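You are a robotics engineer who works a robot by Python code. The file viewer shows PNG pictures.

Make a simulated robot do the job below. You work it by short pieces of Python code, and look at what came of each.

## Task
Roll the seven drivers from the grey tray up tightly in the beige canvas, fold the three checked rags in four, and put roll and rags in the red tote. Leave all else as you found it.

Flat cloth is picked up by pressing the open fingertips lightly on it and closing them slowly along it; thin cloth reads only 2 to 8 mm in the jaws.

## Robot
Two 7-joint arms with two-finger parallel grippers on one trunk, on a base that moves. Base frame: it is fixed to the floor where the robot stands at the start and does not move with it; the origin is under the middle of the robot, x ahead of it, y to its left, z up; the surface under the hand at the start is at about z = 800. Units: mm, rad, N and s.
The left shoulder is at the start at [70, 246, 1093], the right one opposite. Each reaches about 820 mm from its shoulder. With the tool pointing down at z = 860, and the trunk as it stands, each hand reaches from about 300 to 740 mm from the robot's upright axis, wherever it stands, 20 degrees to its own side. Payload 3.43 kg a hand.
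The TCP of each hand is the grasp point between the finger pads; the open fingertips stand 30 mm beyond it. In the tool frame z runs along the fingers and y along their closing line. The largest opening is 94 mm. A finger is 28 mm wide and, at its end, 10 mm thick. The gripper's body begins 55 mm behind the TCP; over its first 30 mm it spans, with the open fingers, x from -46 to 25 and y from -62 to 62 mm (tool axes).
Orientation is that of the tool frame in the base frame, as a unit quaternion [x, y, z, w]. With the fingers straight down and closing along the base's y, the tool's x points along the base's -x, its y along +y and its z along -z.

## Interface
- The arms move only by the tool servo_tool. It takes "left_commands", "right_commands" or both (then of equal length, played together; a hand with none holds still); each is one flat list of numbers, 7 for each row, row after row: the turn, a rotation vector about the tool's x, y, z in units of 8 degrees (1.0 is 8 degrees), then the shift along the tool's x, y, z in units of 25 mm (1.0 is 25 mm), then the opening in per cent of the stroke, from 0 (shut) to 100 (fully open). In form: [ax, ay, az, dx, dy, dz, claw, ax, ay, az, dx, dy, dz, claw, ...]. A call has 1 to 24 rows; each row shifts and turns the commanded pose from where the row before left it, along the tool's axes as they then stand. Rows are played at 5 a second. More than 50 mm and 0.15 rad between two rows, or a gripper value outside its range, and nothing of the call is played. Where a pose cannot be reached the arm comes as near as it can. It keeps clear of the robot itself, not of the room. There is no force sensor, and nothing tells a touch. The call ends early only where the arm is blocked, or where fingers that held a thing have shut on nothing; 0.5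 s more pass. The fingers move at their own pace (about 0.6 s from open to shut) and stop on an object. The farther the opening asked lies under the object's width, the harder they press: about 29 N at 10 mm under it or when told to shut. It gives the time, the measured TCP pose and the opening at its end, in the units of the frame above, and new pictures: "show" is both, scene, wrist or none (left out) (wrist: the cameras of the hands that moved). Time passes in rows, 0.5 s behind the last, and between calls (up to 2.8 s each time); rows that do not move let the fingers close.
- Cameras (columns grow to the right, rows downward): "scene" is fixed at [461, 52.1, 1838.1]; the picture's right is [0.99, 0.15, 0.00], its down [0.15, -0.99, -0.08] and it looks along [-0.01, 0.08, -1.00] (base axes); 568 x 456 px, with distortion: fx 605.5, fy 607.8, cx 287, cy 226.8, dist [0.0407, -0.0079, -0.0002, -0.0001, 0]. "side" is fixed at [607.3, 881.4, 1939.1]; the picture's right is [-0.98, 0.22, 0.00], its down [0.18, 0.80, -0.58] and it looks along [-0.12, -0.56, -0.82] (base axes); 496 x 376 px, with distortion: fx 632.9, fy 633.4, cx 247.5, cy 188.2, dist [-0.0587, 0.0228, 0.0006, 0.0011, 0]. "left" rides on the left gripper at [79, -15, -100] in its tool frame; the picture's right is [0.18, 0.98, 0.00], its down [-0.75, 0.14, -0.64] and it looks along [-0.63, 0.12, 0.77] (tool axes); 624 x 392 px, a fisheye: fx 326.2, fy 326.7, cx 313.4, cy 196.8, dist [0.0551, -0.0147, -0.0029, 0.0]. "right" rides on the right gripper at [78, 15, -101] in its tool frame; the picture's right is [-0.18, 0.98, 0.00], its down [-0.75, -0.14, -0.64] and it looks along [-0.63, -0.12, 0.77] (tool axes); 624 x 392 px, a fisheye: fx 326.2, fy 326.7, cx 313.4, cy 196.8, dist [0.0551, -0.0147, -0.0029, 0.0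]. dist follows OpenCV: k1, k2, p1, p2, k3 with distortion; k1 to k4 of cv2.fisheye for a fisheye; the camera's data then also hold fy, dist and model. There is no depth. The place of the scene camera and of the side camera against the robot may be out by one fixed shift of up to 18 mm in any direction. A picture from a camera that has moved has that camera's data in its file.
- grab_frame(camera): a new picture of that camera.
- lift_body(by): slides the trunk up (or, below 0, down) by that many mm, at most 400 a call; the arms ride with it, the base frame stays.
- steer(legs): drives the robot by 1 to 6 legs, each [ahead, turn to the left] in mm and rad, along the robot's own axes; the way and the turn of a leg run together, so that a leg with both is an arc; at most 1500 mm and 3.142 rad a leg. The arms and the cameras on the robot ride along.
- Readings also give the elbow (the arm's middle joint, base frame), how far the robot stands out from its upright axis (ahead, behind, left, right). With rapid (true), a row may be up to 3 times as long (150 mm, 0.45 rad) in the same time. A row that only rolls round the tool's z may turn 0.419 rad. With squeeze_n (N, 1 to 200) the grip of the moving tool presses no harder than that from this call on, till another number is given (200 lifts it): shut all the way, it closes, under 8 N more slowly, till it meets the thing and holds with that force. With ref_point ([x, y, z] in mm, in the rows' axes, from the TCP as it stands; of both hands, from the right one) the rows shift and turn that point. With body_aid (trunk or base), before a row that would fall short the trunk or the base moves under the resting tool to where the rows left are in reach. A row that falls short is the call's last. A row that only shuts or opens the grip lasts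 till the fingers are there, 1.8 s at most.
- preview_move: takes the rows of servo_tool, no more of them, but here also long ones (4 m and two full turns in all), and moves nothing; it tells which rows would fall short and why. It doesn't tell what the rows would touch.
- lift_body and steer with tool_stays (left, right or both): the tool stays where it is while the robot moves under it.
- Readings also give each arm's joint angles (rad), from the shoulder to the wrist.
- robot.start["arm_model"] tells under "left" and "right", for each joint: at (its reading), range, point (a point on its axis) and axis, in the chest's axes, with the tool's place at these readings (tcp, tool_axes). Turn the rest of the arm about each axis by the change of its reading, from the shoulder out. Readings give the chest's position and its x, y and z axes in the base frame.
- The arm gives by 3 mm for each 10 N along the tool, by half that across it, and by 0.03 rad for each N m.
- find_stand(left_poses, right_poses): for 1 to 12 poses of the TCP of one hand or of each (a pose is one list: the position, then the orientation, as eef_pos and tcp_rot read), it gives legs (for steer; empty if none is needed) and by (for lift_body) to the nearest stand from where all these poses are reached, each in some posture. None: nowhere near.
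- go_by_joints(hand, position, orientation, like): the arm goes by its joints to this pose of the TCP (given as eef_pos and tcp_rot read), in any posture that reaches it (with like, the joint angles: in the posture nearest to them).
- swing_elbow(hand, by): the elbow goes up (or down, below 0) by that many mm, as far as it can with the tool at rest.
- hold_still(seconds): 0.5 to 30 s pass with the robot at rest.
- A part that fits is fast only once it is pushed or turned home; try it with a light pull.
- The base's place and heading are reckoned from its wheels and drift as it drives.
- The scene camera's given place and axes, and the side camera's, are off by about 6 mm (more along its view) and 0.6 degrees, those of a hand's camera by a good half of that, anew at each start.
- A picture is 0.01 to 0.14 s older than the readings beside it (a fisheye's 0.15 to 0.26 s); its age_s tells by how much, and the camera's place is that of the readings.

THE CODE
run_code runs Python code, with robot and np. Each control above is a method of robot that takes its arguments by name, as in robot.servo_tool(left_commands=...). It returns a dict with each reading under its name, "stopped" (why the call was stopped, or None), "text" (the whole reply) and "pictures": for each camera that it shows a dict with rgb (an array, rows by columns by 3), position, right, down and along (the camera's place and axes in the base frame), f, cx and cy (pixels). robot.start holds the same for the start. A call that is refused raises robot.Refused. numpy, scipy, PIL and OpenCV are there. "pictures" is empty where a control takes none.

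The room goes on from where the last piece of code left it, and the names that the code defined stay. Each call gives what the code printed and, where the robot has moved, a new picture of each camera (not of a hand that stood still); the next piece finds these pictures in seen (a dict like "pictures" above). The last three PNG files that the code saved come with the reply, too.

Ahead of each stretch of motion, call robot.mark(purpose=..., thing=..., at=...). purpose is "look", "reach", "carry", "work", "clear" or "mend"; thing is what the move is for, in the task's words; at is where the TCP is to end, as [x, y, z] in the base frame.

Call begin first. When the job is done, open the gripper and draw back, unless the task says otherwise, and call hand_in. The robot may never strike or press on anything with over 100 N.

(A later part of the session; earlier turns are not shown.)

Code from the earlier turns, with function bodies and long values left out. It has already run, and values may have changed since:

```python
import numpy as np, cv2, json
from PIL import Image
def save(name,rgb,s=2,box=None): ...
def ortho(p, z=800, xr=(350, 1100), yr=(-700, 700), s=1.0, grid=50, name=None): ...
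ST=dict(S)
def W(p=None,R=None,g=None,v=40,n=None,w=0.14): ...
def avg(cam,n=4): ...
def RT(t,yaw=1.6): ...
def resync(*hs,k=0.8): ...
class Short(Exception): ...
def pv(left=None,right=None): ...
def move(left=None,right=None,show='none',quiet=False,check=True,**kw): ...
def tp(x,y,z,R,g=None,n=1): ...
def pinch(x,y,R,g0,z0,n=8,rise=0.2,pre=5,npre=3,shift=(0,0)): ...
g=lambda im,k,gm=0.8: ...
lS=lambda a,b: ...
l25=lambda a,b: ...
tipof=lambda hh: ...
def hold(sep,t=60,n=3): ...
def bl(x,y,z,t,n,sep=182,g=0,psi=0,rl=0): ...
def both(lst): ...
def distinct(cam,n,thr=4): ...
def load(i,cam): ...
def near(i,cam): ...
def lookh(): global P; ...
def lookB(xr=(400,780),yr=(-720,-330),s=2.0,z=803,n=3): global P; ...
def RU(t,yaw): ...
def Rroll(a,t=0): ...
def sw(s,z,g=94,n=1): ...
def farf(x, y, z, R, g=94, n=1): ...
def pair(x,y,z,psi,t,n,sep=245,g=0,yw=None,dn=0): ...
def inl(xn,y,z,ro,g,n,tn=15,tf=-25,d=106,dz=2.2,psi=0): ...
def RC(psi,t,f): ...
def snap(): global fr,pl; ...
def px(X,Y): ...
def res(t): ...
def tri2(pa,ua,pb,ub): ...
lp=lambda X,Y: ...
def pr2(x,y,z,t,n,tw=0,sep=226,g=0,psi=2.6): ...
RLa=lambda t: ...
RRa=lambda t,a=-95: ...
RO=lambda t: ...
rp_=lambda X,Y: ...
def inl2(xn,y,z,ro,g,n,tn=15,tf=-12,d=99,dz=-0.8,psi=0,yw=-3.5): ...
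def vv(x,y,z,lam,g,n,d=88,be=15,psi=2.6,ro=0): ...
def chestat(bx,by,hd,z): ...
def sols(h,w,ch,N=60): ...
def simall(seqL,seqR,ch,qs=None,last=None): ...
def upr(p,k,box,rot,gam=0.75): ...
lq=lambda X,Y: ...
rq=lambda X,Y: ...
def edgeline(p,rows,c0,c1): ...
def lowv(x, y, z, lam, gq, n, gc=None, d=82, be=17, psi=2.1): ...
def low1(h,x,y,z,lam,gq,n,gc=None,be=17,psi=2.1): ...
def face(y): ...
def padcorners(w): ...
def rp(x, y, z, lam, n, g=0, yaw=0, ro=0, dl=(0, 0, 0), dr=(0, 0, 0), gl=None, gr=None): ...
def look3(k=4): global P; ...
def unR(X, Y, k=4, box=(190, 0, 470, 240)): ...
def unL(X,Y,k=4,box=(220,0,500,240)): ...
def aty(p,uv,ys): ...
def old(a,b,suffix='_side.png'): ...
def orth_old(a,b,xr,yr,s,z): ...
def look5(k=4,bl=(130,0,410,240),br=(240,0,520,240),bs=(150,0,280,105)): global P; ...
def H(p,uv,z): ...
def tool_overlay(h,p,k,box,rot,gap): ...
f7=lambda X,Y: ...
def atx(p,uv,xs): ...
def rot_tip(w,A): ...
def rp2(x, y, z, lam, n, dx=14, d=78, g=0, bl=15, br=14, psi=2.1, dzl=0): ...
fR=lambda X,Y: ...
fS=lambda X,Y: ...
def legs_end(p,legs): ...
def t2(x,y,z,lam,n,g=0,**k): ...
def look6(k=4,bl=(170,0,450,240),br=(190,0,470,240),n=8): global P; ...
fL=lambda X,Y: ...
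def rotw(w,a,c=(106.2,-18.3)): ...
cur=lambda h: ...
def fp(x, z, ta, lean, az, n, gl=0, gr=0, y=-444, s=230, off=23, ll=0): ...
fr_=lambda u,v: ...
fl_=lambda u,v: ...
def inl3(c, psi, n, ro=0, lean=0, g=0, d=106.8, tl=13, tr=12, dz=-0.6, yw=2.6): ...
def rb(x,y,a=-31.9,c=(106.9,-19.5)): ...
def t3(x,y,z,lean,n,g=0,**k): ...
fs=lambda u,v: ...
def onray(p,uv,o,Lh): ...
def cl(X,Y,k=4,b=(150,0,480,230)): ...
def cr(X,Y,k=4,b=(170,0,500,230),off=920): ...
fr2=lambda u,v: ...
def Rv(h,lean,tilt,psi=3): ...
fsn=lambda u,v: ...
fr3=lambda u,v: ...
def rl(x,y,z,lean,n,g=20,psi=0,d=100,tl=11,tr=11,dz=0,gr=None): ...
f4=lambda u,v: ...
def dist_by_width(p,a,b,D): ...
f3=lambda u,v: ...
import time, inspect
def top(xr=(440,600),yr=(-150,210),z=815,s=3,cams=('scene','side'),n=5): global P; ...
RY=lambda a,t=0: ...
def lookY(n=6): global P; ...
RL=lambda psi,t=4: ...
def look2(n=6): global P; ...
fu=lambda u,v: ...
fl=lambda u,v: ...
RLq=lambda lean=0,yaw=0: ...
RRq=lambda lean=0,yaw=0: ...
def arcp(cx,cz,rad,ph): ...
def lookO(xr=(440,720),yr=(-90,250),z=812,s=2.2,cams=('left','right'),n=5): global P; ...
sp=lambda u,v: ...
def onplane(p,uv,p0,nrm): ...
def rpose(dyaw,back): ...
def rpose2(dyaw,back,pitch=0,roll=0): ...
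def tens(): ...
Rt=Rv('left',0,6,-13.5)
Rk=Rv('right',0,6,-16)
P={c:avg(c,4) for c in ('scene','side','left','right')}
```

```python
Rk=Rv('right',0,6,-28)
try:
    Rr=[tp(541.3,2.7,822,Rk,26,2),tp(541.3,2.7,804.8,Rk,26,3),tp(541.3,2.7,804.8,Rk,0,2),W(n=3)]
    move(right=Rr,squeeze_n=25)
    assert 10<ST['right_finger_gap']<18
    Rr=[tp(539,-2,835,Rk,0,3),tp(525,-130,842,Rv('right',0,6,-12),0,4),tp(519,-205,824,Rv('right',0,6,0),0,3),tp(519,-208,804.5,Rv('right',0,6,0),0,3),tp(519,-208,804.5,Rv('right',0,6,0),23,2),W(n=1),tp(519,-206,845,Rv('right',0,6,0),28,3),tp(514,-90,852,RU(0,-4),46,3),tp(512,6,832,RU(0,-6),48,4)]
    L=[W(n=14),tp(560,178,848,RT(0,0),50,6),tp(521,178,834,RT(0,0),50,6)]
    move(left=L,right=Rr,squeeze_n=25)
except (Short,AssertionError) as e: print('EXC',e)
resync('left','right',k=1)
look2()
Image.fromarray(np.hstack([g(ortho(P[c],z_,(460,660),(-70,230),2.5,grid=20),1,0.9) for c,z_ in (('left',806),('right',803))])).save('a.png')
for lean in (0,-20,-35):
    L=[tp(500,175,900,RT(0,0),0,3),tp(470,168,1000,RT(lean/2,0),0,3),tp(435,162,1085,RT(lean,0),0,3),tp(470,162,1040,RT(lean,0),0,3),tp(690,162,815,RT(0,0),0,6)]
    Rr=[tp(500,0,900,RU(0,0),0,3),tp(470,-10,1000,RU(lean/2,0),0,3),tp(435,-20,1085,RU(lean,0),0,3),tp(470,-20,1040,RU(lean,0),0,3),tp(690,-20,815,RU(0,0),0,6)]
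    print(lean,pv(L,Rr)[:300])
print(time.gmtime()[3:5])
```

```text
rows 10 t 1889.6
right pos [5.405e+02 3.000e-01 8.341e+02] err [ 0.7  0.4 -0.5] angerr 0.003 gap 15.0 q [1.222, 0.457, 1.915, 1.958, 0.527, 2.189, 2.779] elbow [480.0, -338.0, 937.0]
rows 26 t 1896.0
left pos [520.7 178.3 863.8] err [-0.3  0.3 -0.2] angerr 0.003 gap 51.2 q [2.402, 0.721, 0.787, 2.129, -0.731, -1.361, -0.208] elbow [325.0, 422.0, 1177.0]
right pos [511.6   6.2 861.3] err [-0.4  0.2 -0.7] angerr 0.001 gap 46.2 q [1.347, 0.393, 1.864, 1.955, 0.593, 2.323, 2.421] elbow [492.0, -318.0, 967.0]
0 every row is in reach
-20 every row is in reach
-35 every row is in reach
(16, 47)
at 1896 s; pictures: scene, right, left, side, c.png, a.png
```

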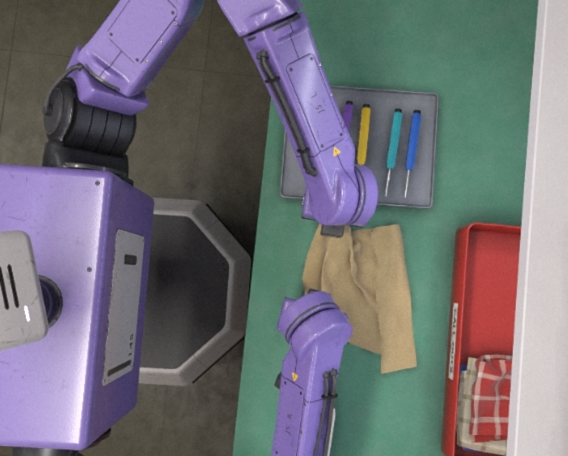

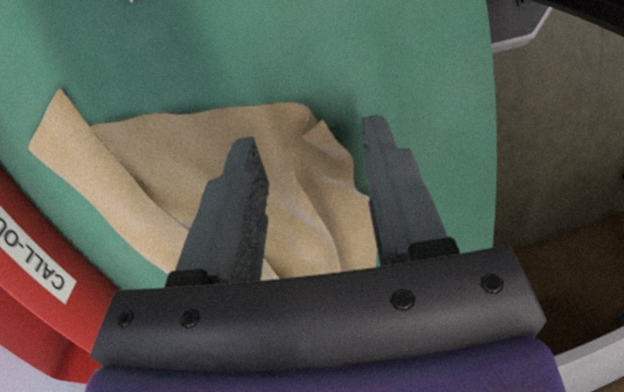

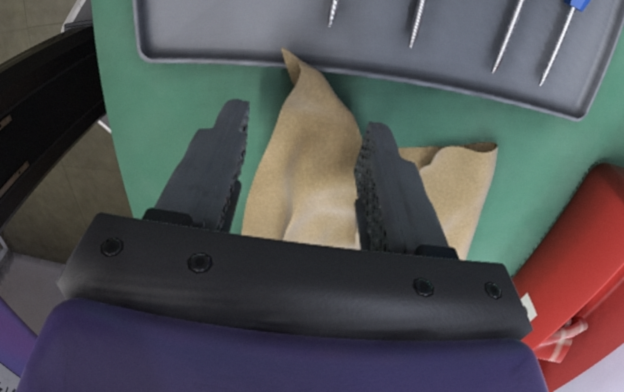

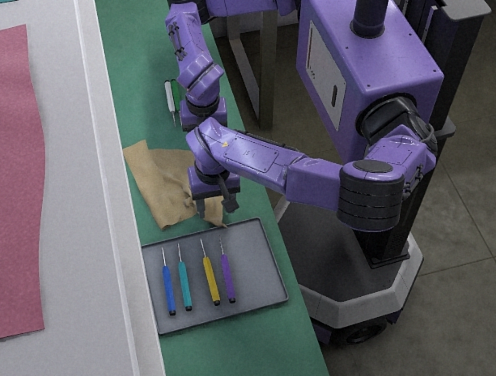

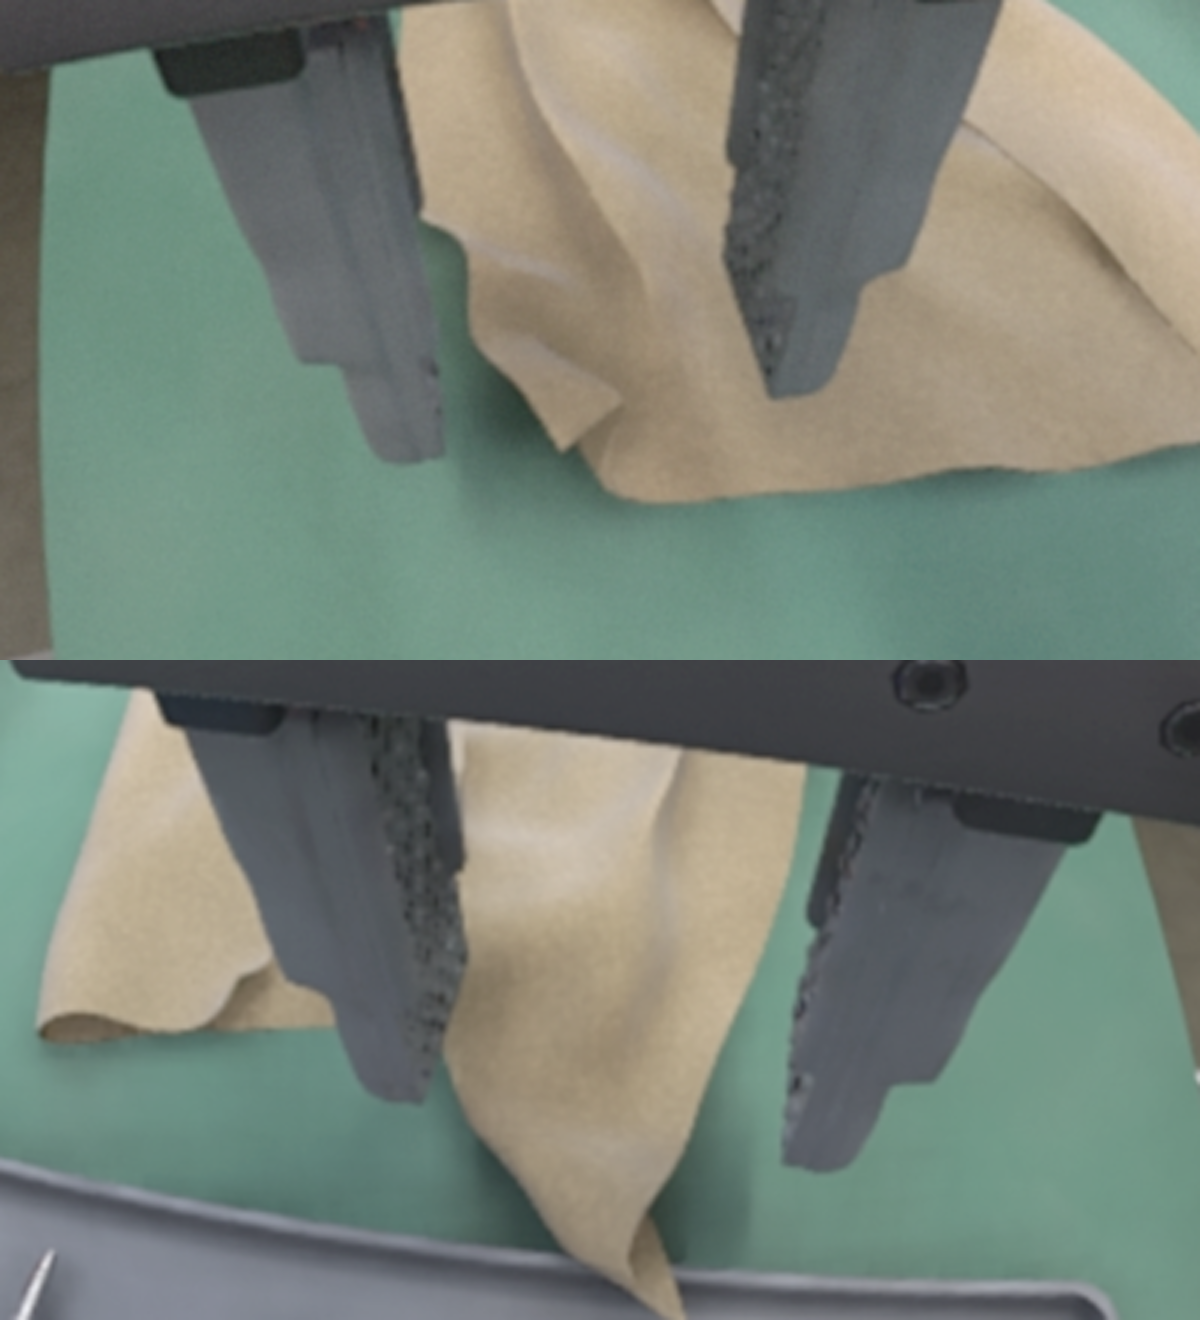

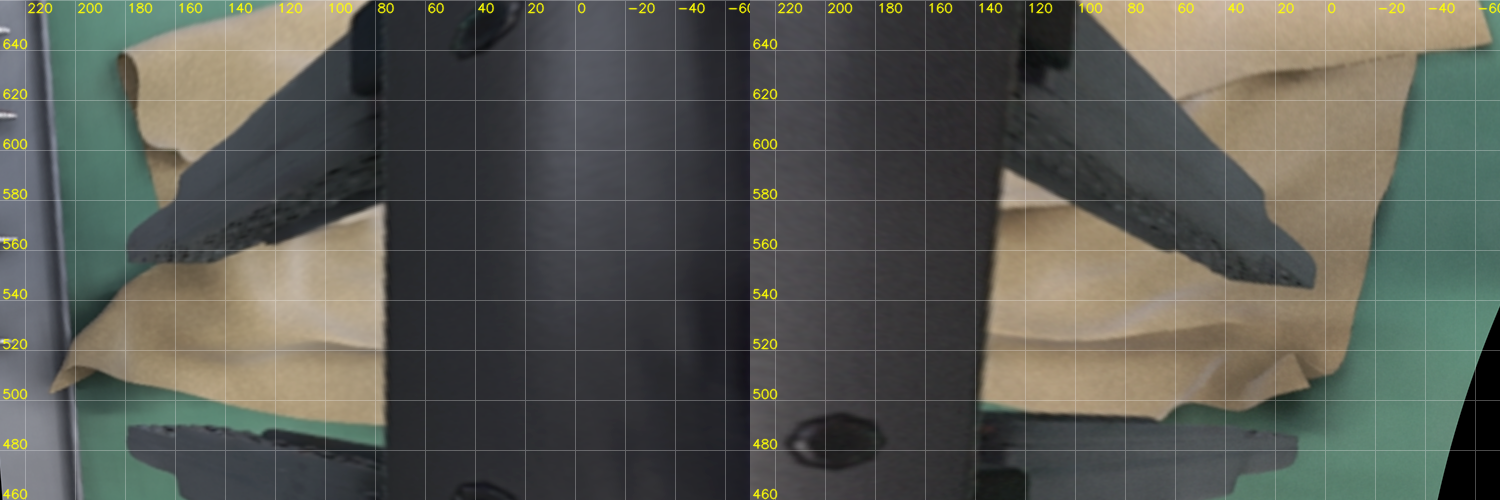

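```python
robot.mark(purpose='mend',thing='beige canvas, laid flat again',at=[445,143,1120])
try:
    L=pinch(523,183,RT(0,0),52,800.6,n=7);Rr=pinch(513,9,RU(0,-6),46,800.6,n=7)
    move(left=L,right=Rr,squeeze_n=200)
    L=[tp(522,180,830,RT(0,0),0,3),tp(515,165,900,RT(-4,0),0,4),tp(490,150,1000,RT(-12,0),0,5),tp(462,143,1080,RT(-20,0),0,5),tp(448,143,1108,RT(-24,0),0,3)]
    Rr=[tp(513,6,830,RU(0,-5),0,3),tp(511,-11,900,RU(-4,-2),0,4),tp(490,-29,1000,RU(-12,0),0,5),tp(462,-37,1080,RU(-20,0),0,5),tp(448,-37,1108,RU(-24,0),0,3)]
    move(left=L,right=Rr)
except (Short,AssertionError) as e: print('EXC',e)
P={c:avg(c,4) for c in ('scene','side','left','right')}
save('a.png',P['side']['rgb'],4,(120,40,340,280))
```

```text
rows 14 t 1919.8
left pos [523.4 183.2 831.5] err [ 0.4  0.2 -0.1] angerr 0.003 gap 2.2 q [2.342, 0.707, 0.747, 2.129, -0.829, -1.281, -0.218] elbow [336.0, 421.0, 1167.0]
right pos [513.9   9.4 832.1] err [0.9 0.4 0.5] angerr 0.002 gap 2.7 q [1.292, 0.389, 1.833, 1.943, 0.557, 2.269, 2.436] elbow [489.0, -317.0, 951.0]
rows 20 t 1924.4
left pos [ 460.9  143.1 1135.2] err [ 0.7  0.1 -0.2] angerr 0.004 gap 2.2 q [2.822, 0.41, 0.817, 1.609, 0.733, -2.487, 0.117] elbow [266.0, 337.0, 1274.0]
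right pos [ 460.7  -37.4 1135.8] err [ 0.5 -0.4  0.4] angerr 0.005 gap 2.7 q [2.183, 0.435, 1.681, 1.553, 1.527, 2.604, 2.011] elbow [443.0, -333.0, 1181.0]
at 1927 s; pictures: scene, right, left, side, a.png
```

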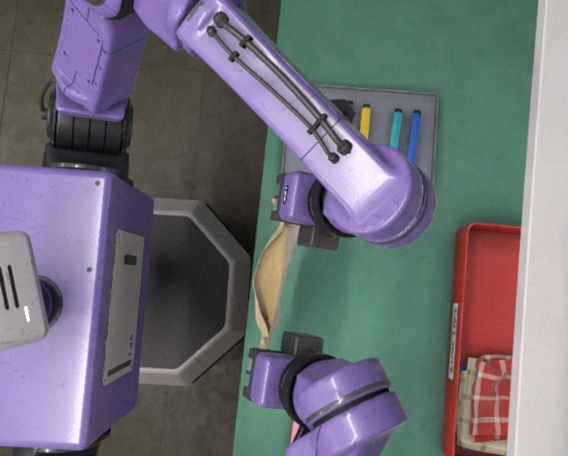

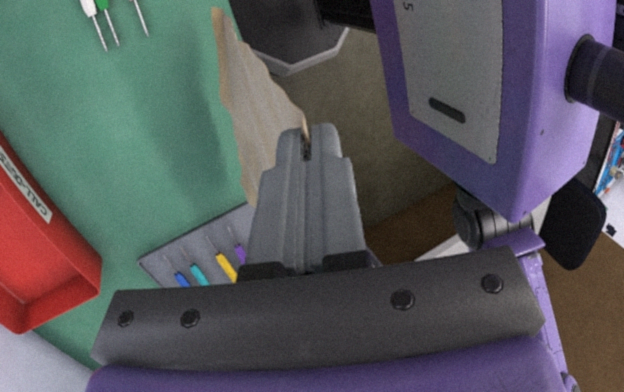

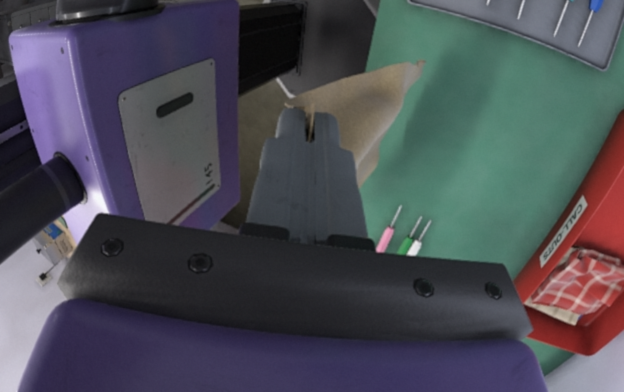

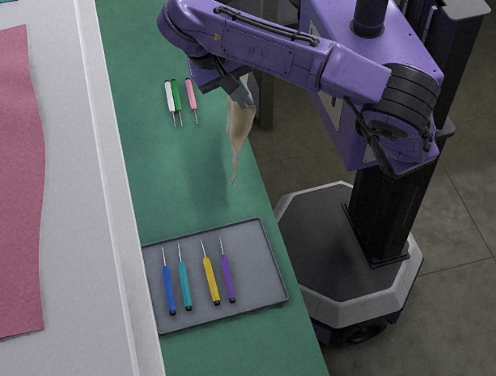

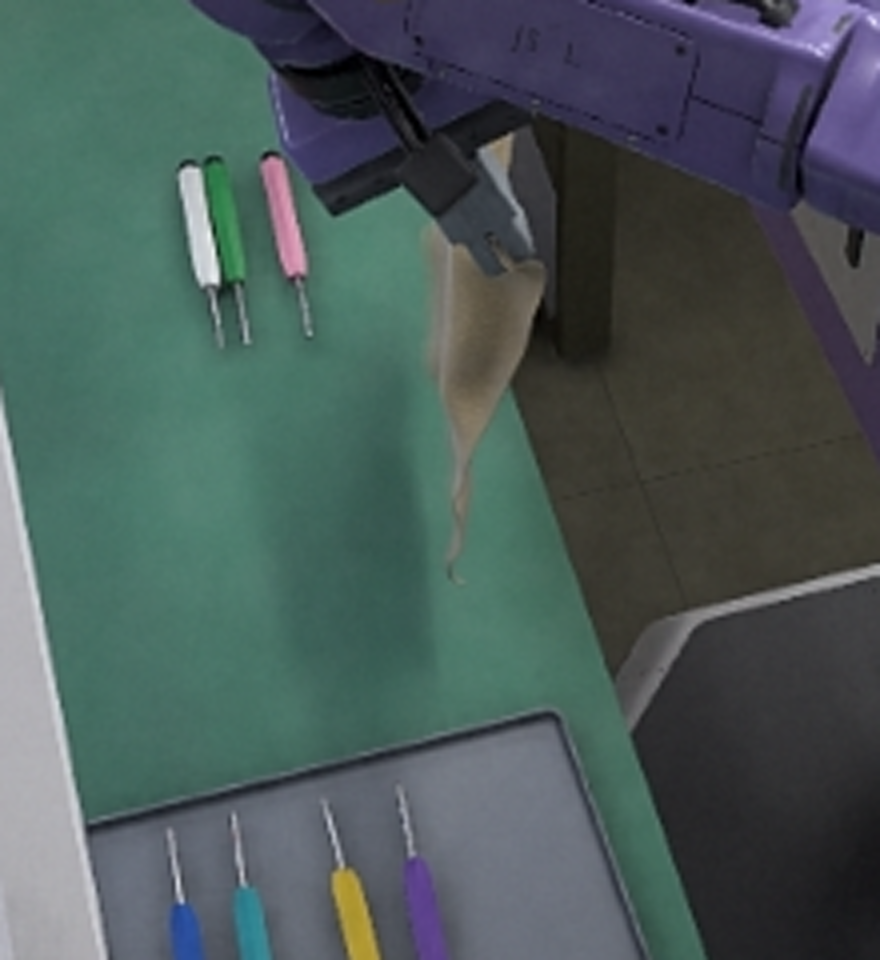

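```python
P={c:avg(c,1) for c in ('side','left')}
b,e=tri2(P['side'],(234,185),P['left'],(423,62));print(b,e)
L0=float(np.clip(1108-b[2],250,290));print(L0)
L=[];Rr=[]
pts=[(418,800+L0+14,-24,4),(432,800+L0-8,-21,3)]
for s,ln in [(45,-14),(90,-7),(135,-2),(180,3),(215,8),(L0-22,13)]:
    pts.append((424+s+10*np.sin(np.pi*s/L0),800+L0-s+2,ln,3))
pts.append((424+L0-2,809,18,3))
for x,z,ln,n in pts:
    L.append(tp(x,143,z,RT(ln,0),0,n));Rr.append(tp(x,-38,z,RU(ln,0),0,n))
print(np.round(pts))
try:
    move(left=L,right=Rr)
except (Short,AssertionError) as e: print('EXC',e)
lookO(xr=(390,750),yr=(-130,230),z=801,s=2.0,cams=('scene','left'))
```

```text
[474.4 148.9 882.4] 5.6
250.0
[[ 418. 1064.  -24.    4.]
 [ 432. 1042.  -21.    3.]
 [ 474. 1007.  -14.    3.]
 [ 523.  962.   -7.    3.]
 [ 569.  917.   -2.    3.]
 [ 612.  872.    3.    3.]
 [ 643.  837.    8.    3.]
 [ 655.  824.   13.    3.]
 [ 672.  809.   18.    3.]]
rows 28 t 1933.8
left pos [662.8 143.  838.6] err [0.1 0.  1.1] angerr 0.005 gap 2.2 q [2.107, 0.518, 0.927, 1.766, -1.133, -1.164, -0.192] elbow [394.0, 376.0, 1140.0]
right pos [662.9 -37.5 838.9] err [0.2 0.5 1.4] angerr 0.004 gap 2.7 q [1.707, 0.513, 1.415, 1.74, 0.866, 1.656, 2.419] elbow [486.0, -351.0, 1052.0]
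at 1934 s; pictures: scene, right, left, side, a.png
```

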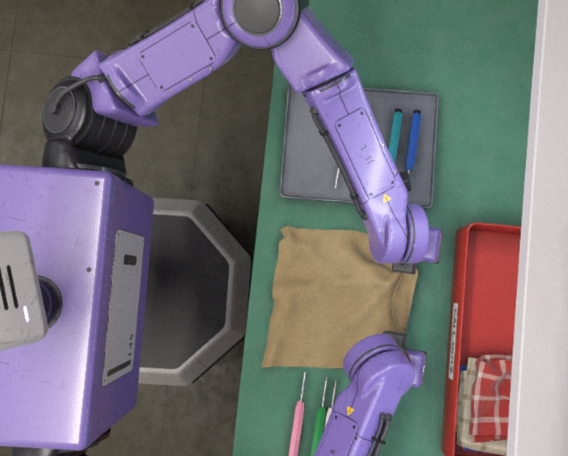

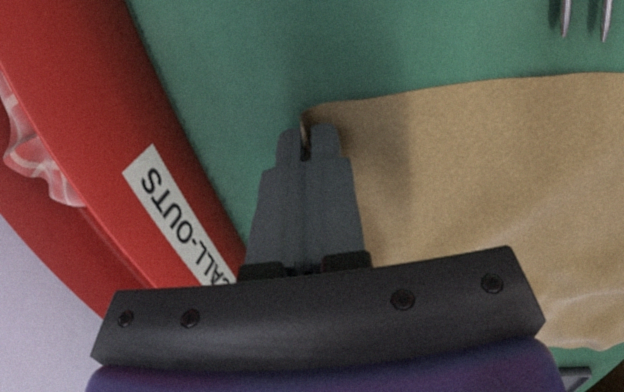

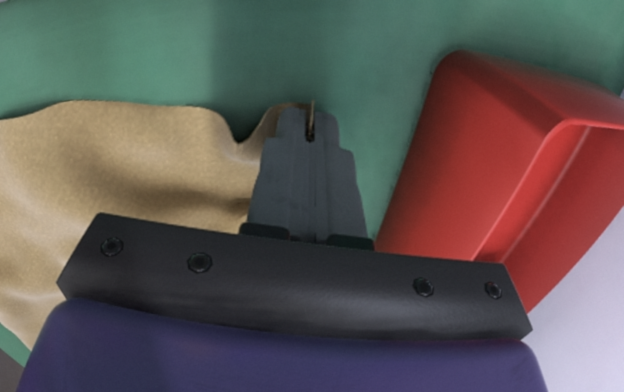

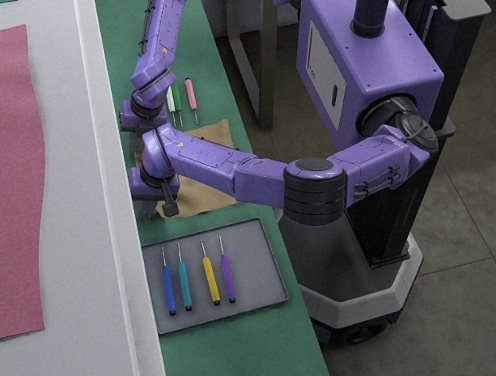

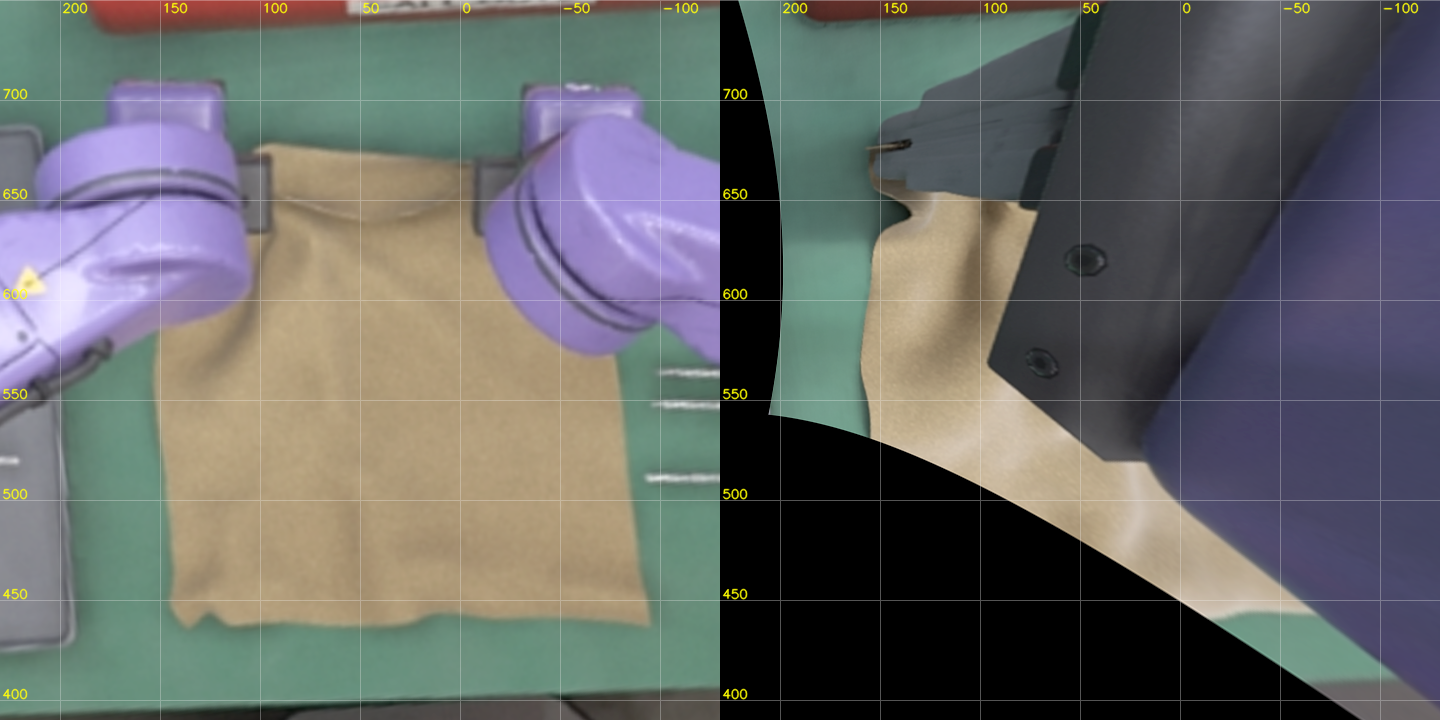

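```python
try:
    L=[tp(678,148,814,RT(18,0),0,3),tp(684,151,812,RT(18,0),0,3)]
    Rr=[tp(678,-49,814,RU(18,0),0,3),tp(684,-54,812,RU(18,0),0,3)]
    move(left=L,right=Rr)
except (Short,AssertionError) as e: print('EXC',e)
lookO(xr=(390,750),yr=(-130,230),z=801,s=2.0,cams=('scene','left'))
```

```text
rows 6 t 1935.6
left pos [673.6 147.9 840.3] err [-1.1 -3.1 -0.2] angerr 0.012 gap 2.2 q [2.093, 0.52, 0.934, 1.723, -1.11, -1.162, -0.243] elbow [395.0, 376.0, 1136.0]
right pos [674.9 -51.5 841.6] err [0.2 2.5 1.1] angerr 0.012 gap 2.7 q [1.707, 0.55, 1.419, 1.728, 0.88, 1.637, 2.374] elbow [483.0, -361.0, 1052.0]
at 1936 s; pictures: scene, right, left, side, a.png
```

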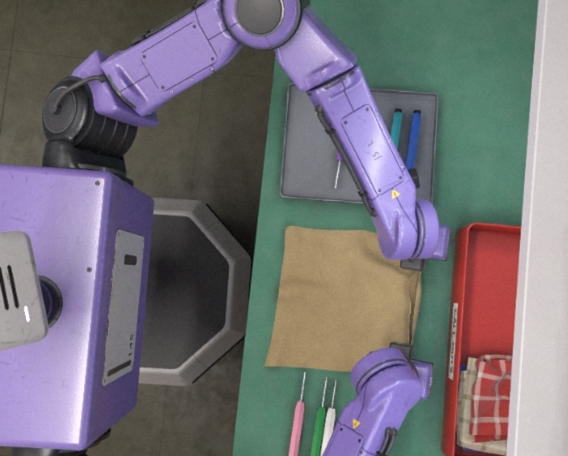

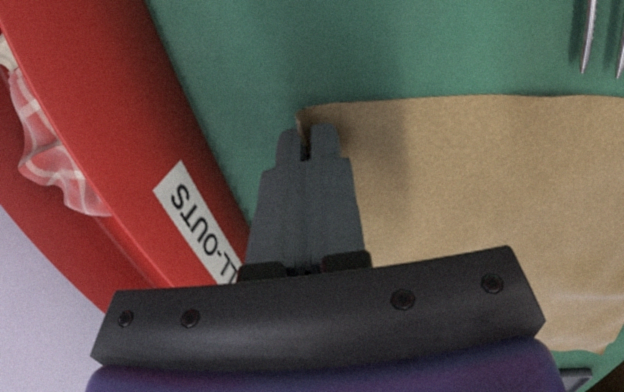

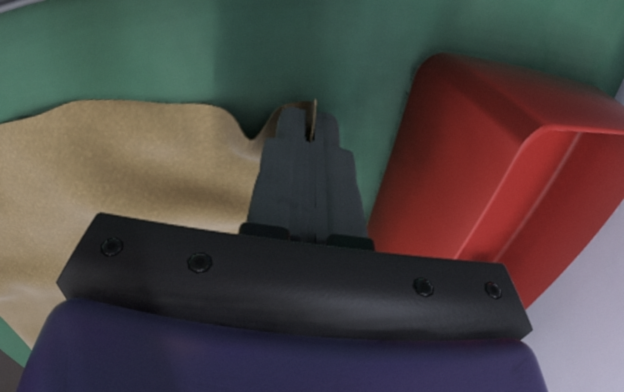

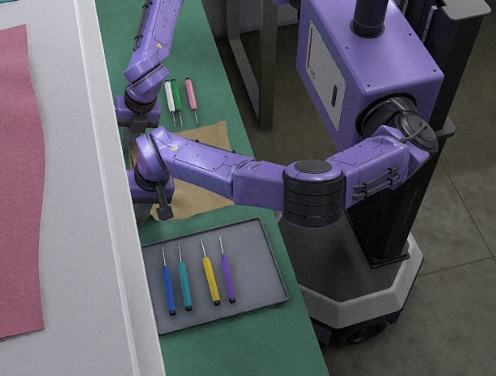

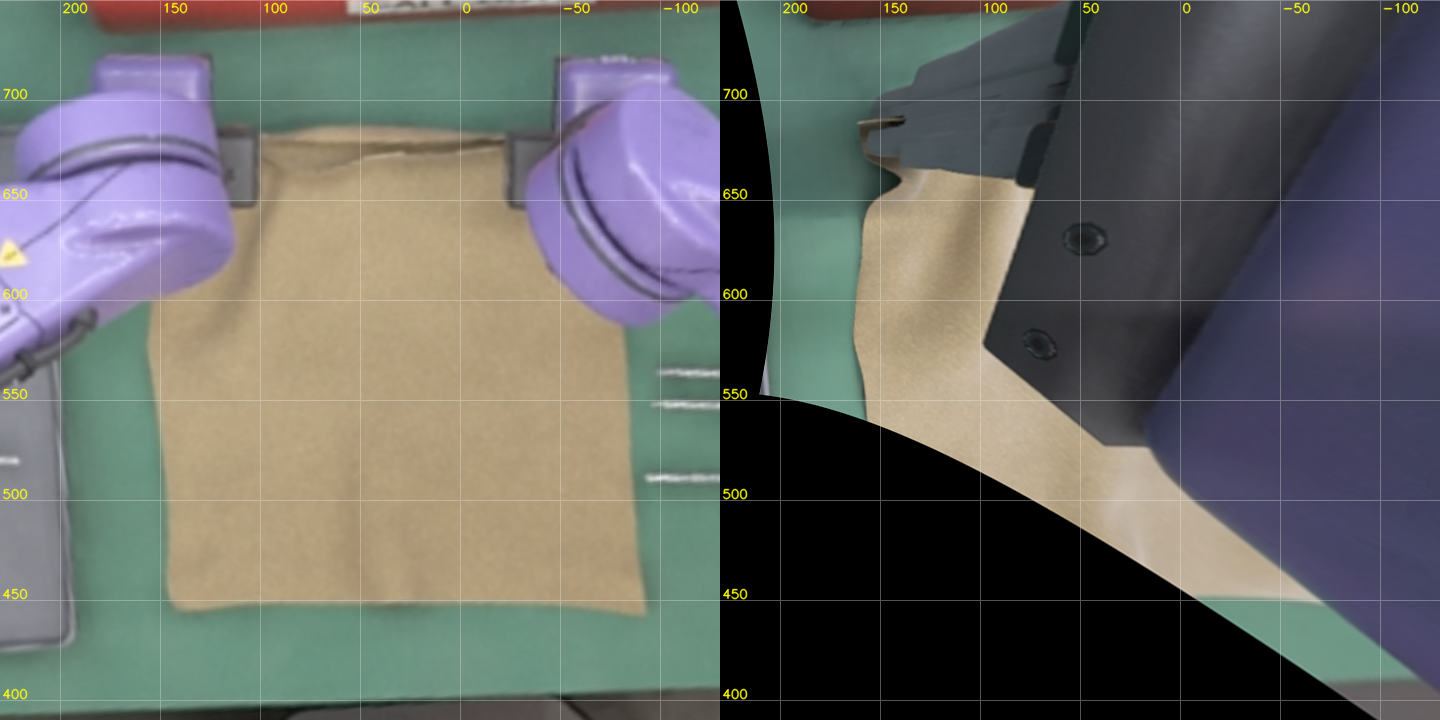

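```python
try:
    L=[tp(684,148,809,RT(18,0),0,2),tp(684,148,809,RT(18,0),16,2),tp(688,148,810,RT(18,0),30,1),tp(686,150,845,RT(14,0),40,3),tp(650,260,862,RT(4,0),58,4),tp(627,347,840,RT(0,0),62,4)]
    Rr=[tp(684,-51,809,RU(18,0),0,2),tp(684,-51,809,RU(18,0),16,2),tp(688,-51,810,RU(18,0),30,1),tp(686,-53,845,RU(14,0),40,3),tp(610,-140,862,RU(4,0),70,4),tp(542,-205,838,RU(0,0),82,4)]
    robot.mark(purpose='reach',thing='drivers',at=[627,347,870])
    move(left=L,right=Rr)
except (Short,AssertionError) as e: print('EXC',e)
resync('left','right',k=1)
P={c:avg(c,4) for c in ('scene','side','left','right')}
Image.fromarray(np.hstack([g(ortho(P['left'],810,(490,690),(200,400),3,grid=20),1,0.9),g(ortho(P['right'],808,(450,650),(-260,-60),3,grid=20),1,0.9)])).save('a.png')
Image.fromarray(g(ortho(P['scene'],801,(410,740),(-130,230),2.6,grid=50),1,0.9)).save('b.png')
print(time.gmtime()[3:5])
```

```text
rows 16 t 1948.9
left pos [626.6 347.3 870.5] err [-0.4  0.3  0.5] angerr 0.005 gap 61.0 q [2.203, 0.925, 0.85, 1.632, -0.726, -1.637, -0.63] elbow [317.0, 464.0, 1117.0]
right pos [ 542.  -204.7  868.9] err [0.  0.3 0.9] angerr 0.007 gap 82.2 q [1.864, 1.145, 1.384, 2.211, 1.1, 1.904, 2.096] elbow [375.0, -496.0, 1057.0]
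(16, 53)
at 1949 s; pictures: scene, right, left, side, a.png, b.png
```

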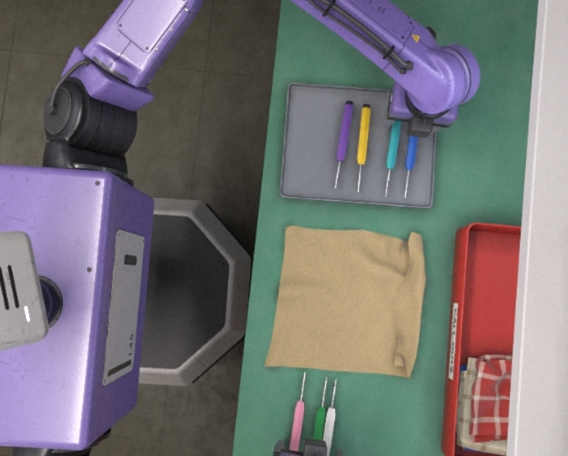

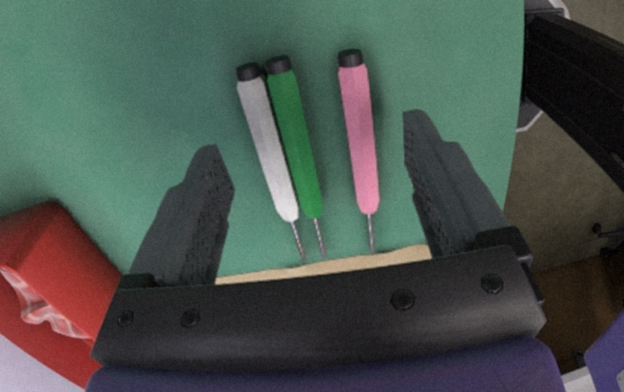

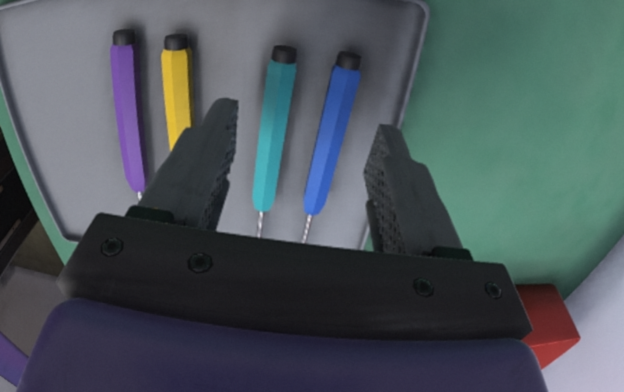

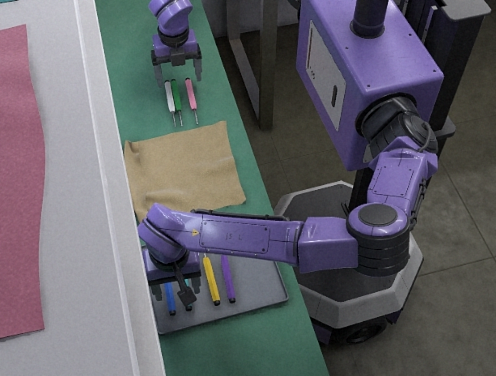

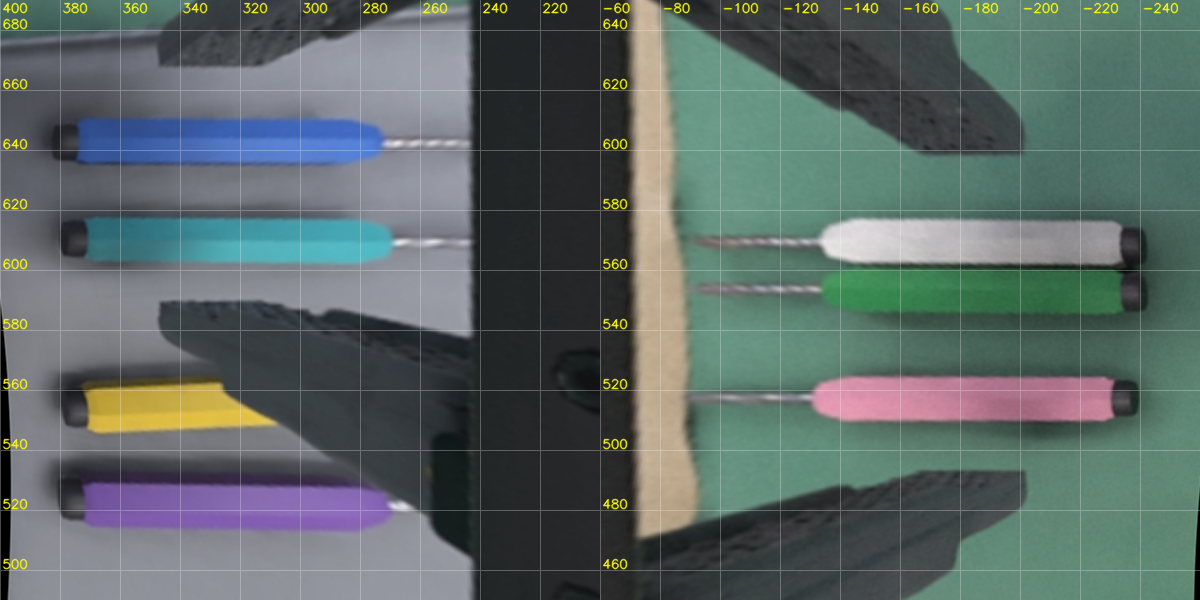

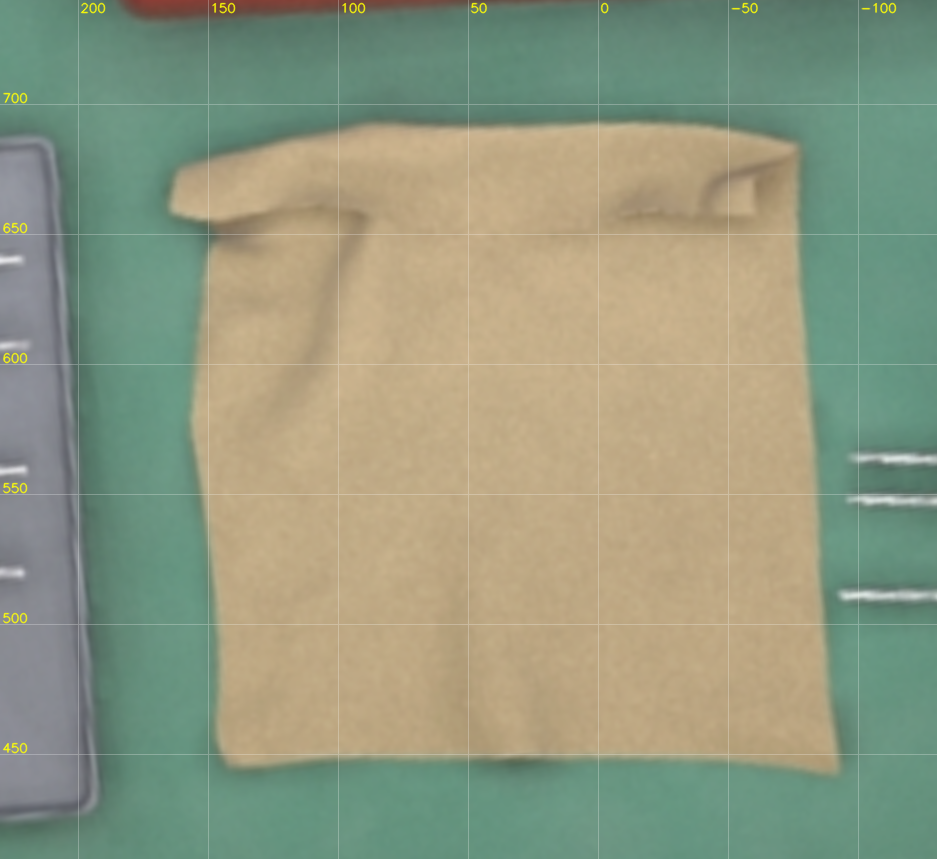

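```python
R0l,R0r=RT(0,0),RU(0,0)
try:
    L=[tp(627,347,822,R0l,60,2),tp(627,347,804.8,R0l,60,3),tp(627,347,804.8,R0l,40,3),tp(627,347,804.8,R0l,26,3),tp(627,347,804.8,R0l,10,1),W(n=3)]
    Rr=[tp(543,-207,820,R0r,80,2),tp(543,-207,802.5,R0r,80,3),tp(545,-207,802.5,R0r,56,3),tp(546,-207,802.5,R0r,41,3),tp(546,-207,802.5,R0r,25,1),W(n=3)]
    move(left=L,right=Rr,squeeze_n=22)
    print(ST['left_finger_gap'],ST['right_finger_gap'])
except (Short,AssertionError) as e: print('EXC',e)
look2()
```

```text
rows 15 t 1958.4
left pos [627.5 347.8 834. ] err [ 0.5  0.8 -0.8] angerr 0.007 gap 29.1 q [2.117, 0.935, 0.86, 1.634, -0.803, -1.555, -0.661] elbow [322.0, 467.0, 1102.0]
right pos [ 546.3 -206.6  831.6] err [ 0.3  0.4 -0.9] angerr 0.006 gap 41.3 q [1.791, 1.145, 1.344, 2.203, 1.065, 1.806, 2.142] elbow [378.0, -496.0, 1045.0]
29.1 41.3
at 1966 s; pictures: scene, right, left, side, c.png
```

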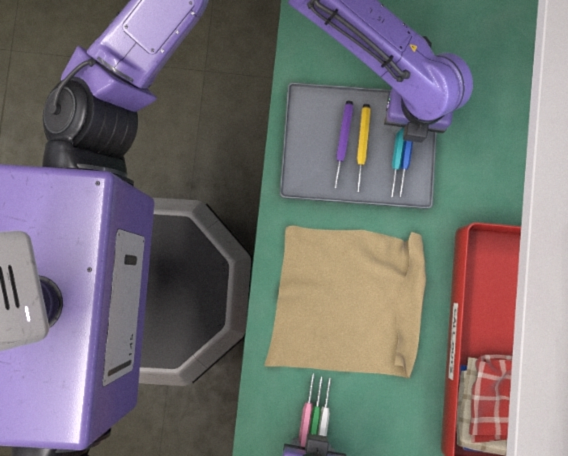

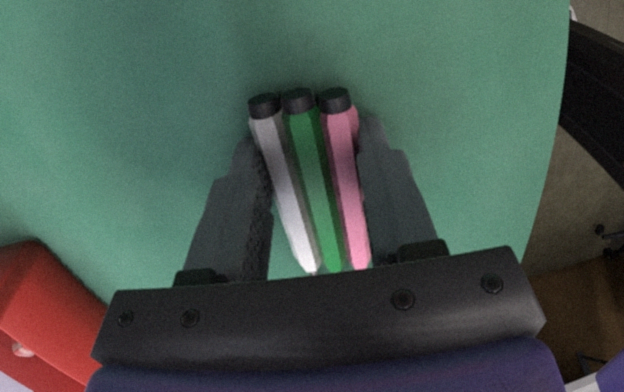

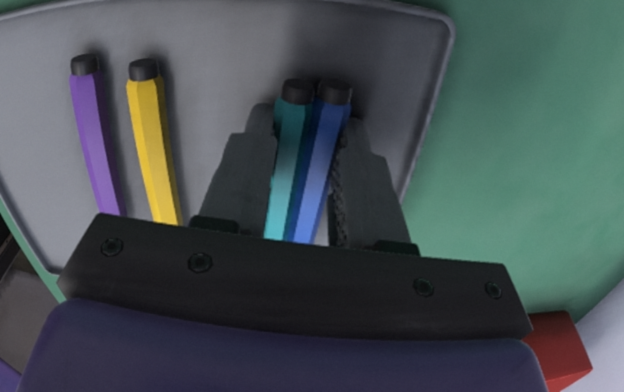

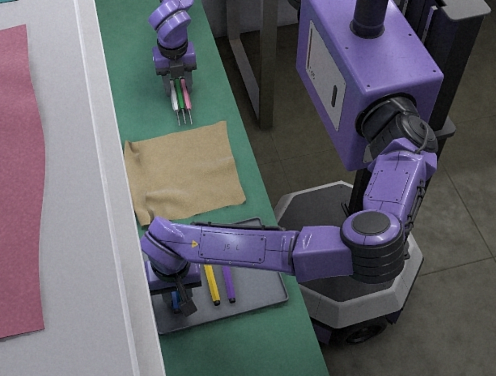

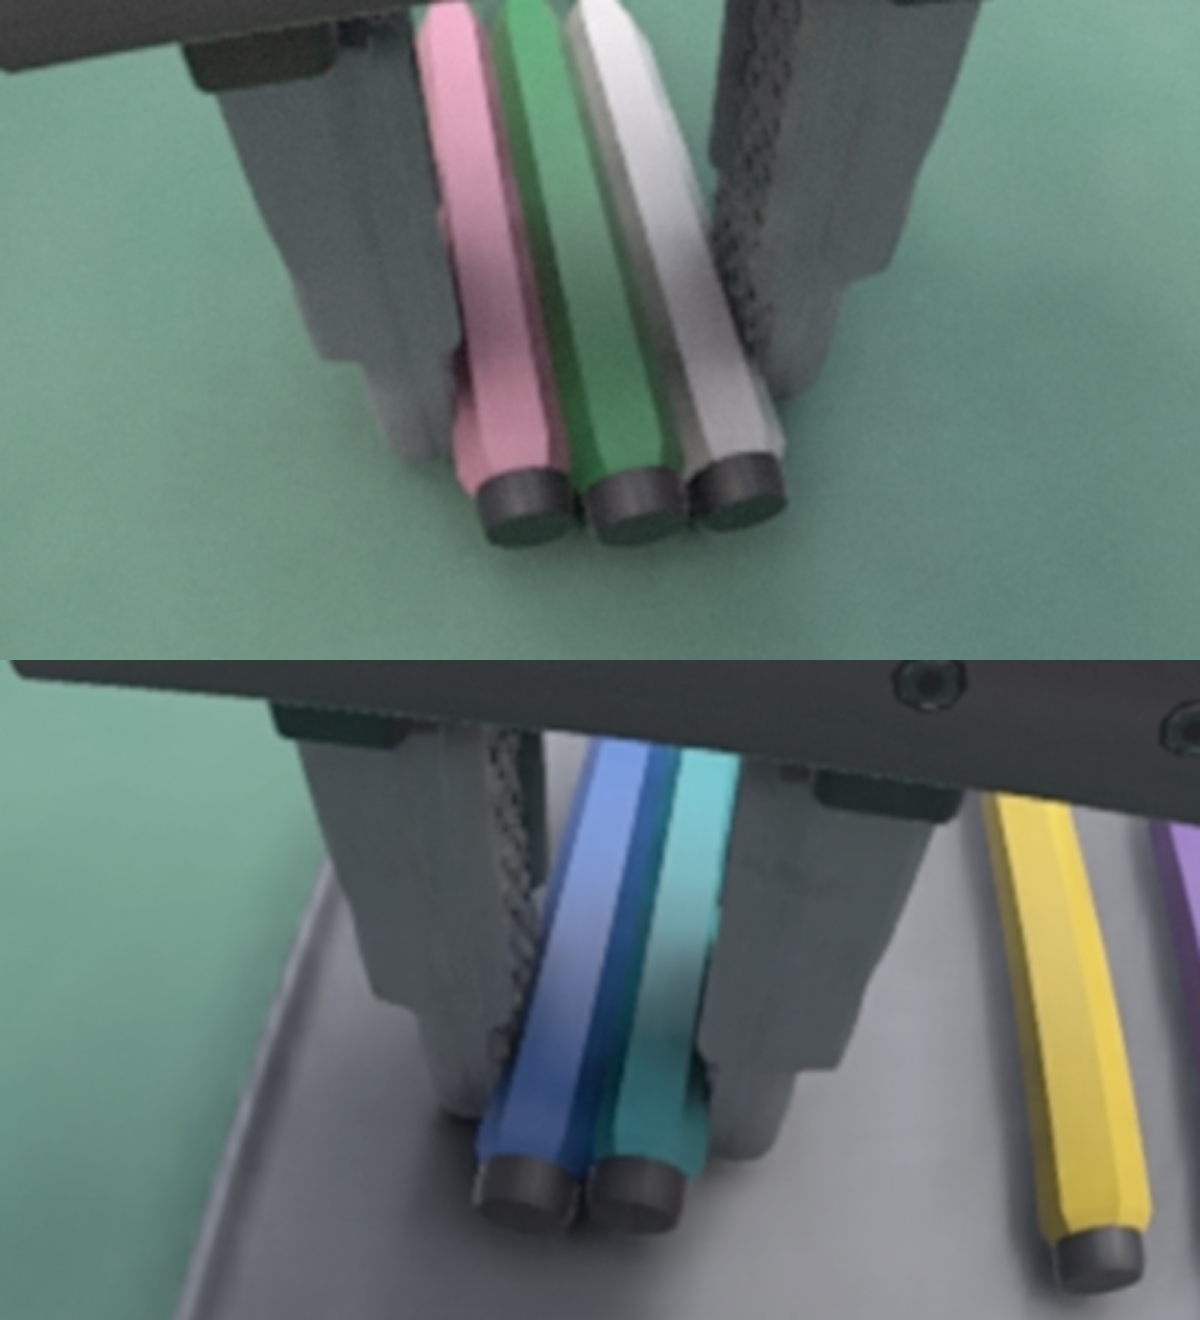

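```python
robot.mark(purpose='carry',thing='drivers',at=[543.5,-34,834])
try:
    Rr=[tp(546,-205,815,R0r,25,4),tp(543.5,-50,816,RU(0,1),25,9),tp(543.5,-34,811,RU(0,1),25,2),tp(543.5,-34,804.4,RU(0,1),25,3)]
    L=[tp(627,346,828,Rv('left',0,1,0),10,5),tp(575,240,836,Rv('left',0,2,1),10,8),tp(550,190,836,Rv('left',0,2,1),10,5)]
    move(left=L,right=Rr,squeeze_n=22)
    Rr=[tp(543.5,-34,804.4,RU(0,1),47,2),tp(543.5,-34,805,RU(0,1),53,2),tp(543,-36,838,RU(0,1),56,3),tp(500,-70,845,RU(0,0),52,4),tp(470,-70,836,RU(0,0),50,3)]
    move(right=Rr,squeeze_n=200)
    L=[tp(542,130,826,Rv('left',0,2,1),10,4),tp(541,117,816,Rv('left',0,2.5,1),10,3)]
    move(left=L,squeeze_n=22)
except (Short,AssertionError) as e: print('EXC',e)
resync('right',k=1)
P={c:avg(c,4) for c in ('scene','side','left','right')}
Image.fromarray(np.vstack([g(ortho(P[c],809,(430,600),(-110,190),3.4,grid=20),1,0.9) for c in ('scene','right')])).save('a.png')
```

```text
rows 18 t 1970.7
left pos [549.9 191.5 865.6] err [-0.1  0.5 -0.4] angerr 0.008 gap 27.4 q [2.257, 0.799, 0.911, 2.026, -0.757, -1.471, -0.211] elbow [333.0, 439.0, 1145.0]
right pos [544.5 -33.8 833.8] err [ 1.   0.2 -0.6] angerr 0.007 gap 41.3 q [1.691, 0.555, 1.461, 1.948, 1.087, 1.805, 2.466] elbow [483.0, -362.0, 1049.0]
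rows 14 t 1979.8
right pos [470.5 -70.9 865.6] err [ 0.5 -0.9 -0.4] angerr 0.005 gap 50.6 q [1.751, 0.726, 1.525, 2.271, 1.124, 1.866, 2.604] elbow [459.0, -407.0, 1061.0]
rows 7 t 1982.1
left pos [540.8 118.4 845.7] err [-0.2  0.1 -0.3] angerr 0.009 gap 27.4 q [2.192, 0.588, 0.963, 2.007, -0.773, -1.347, -0.093] elbow [374.0, 391.0, 1153.9]
at 1987 s; pictures: scene, right, left, side, a.png
```

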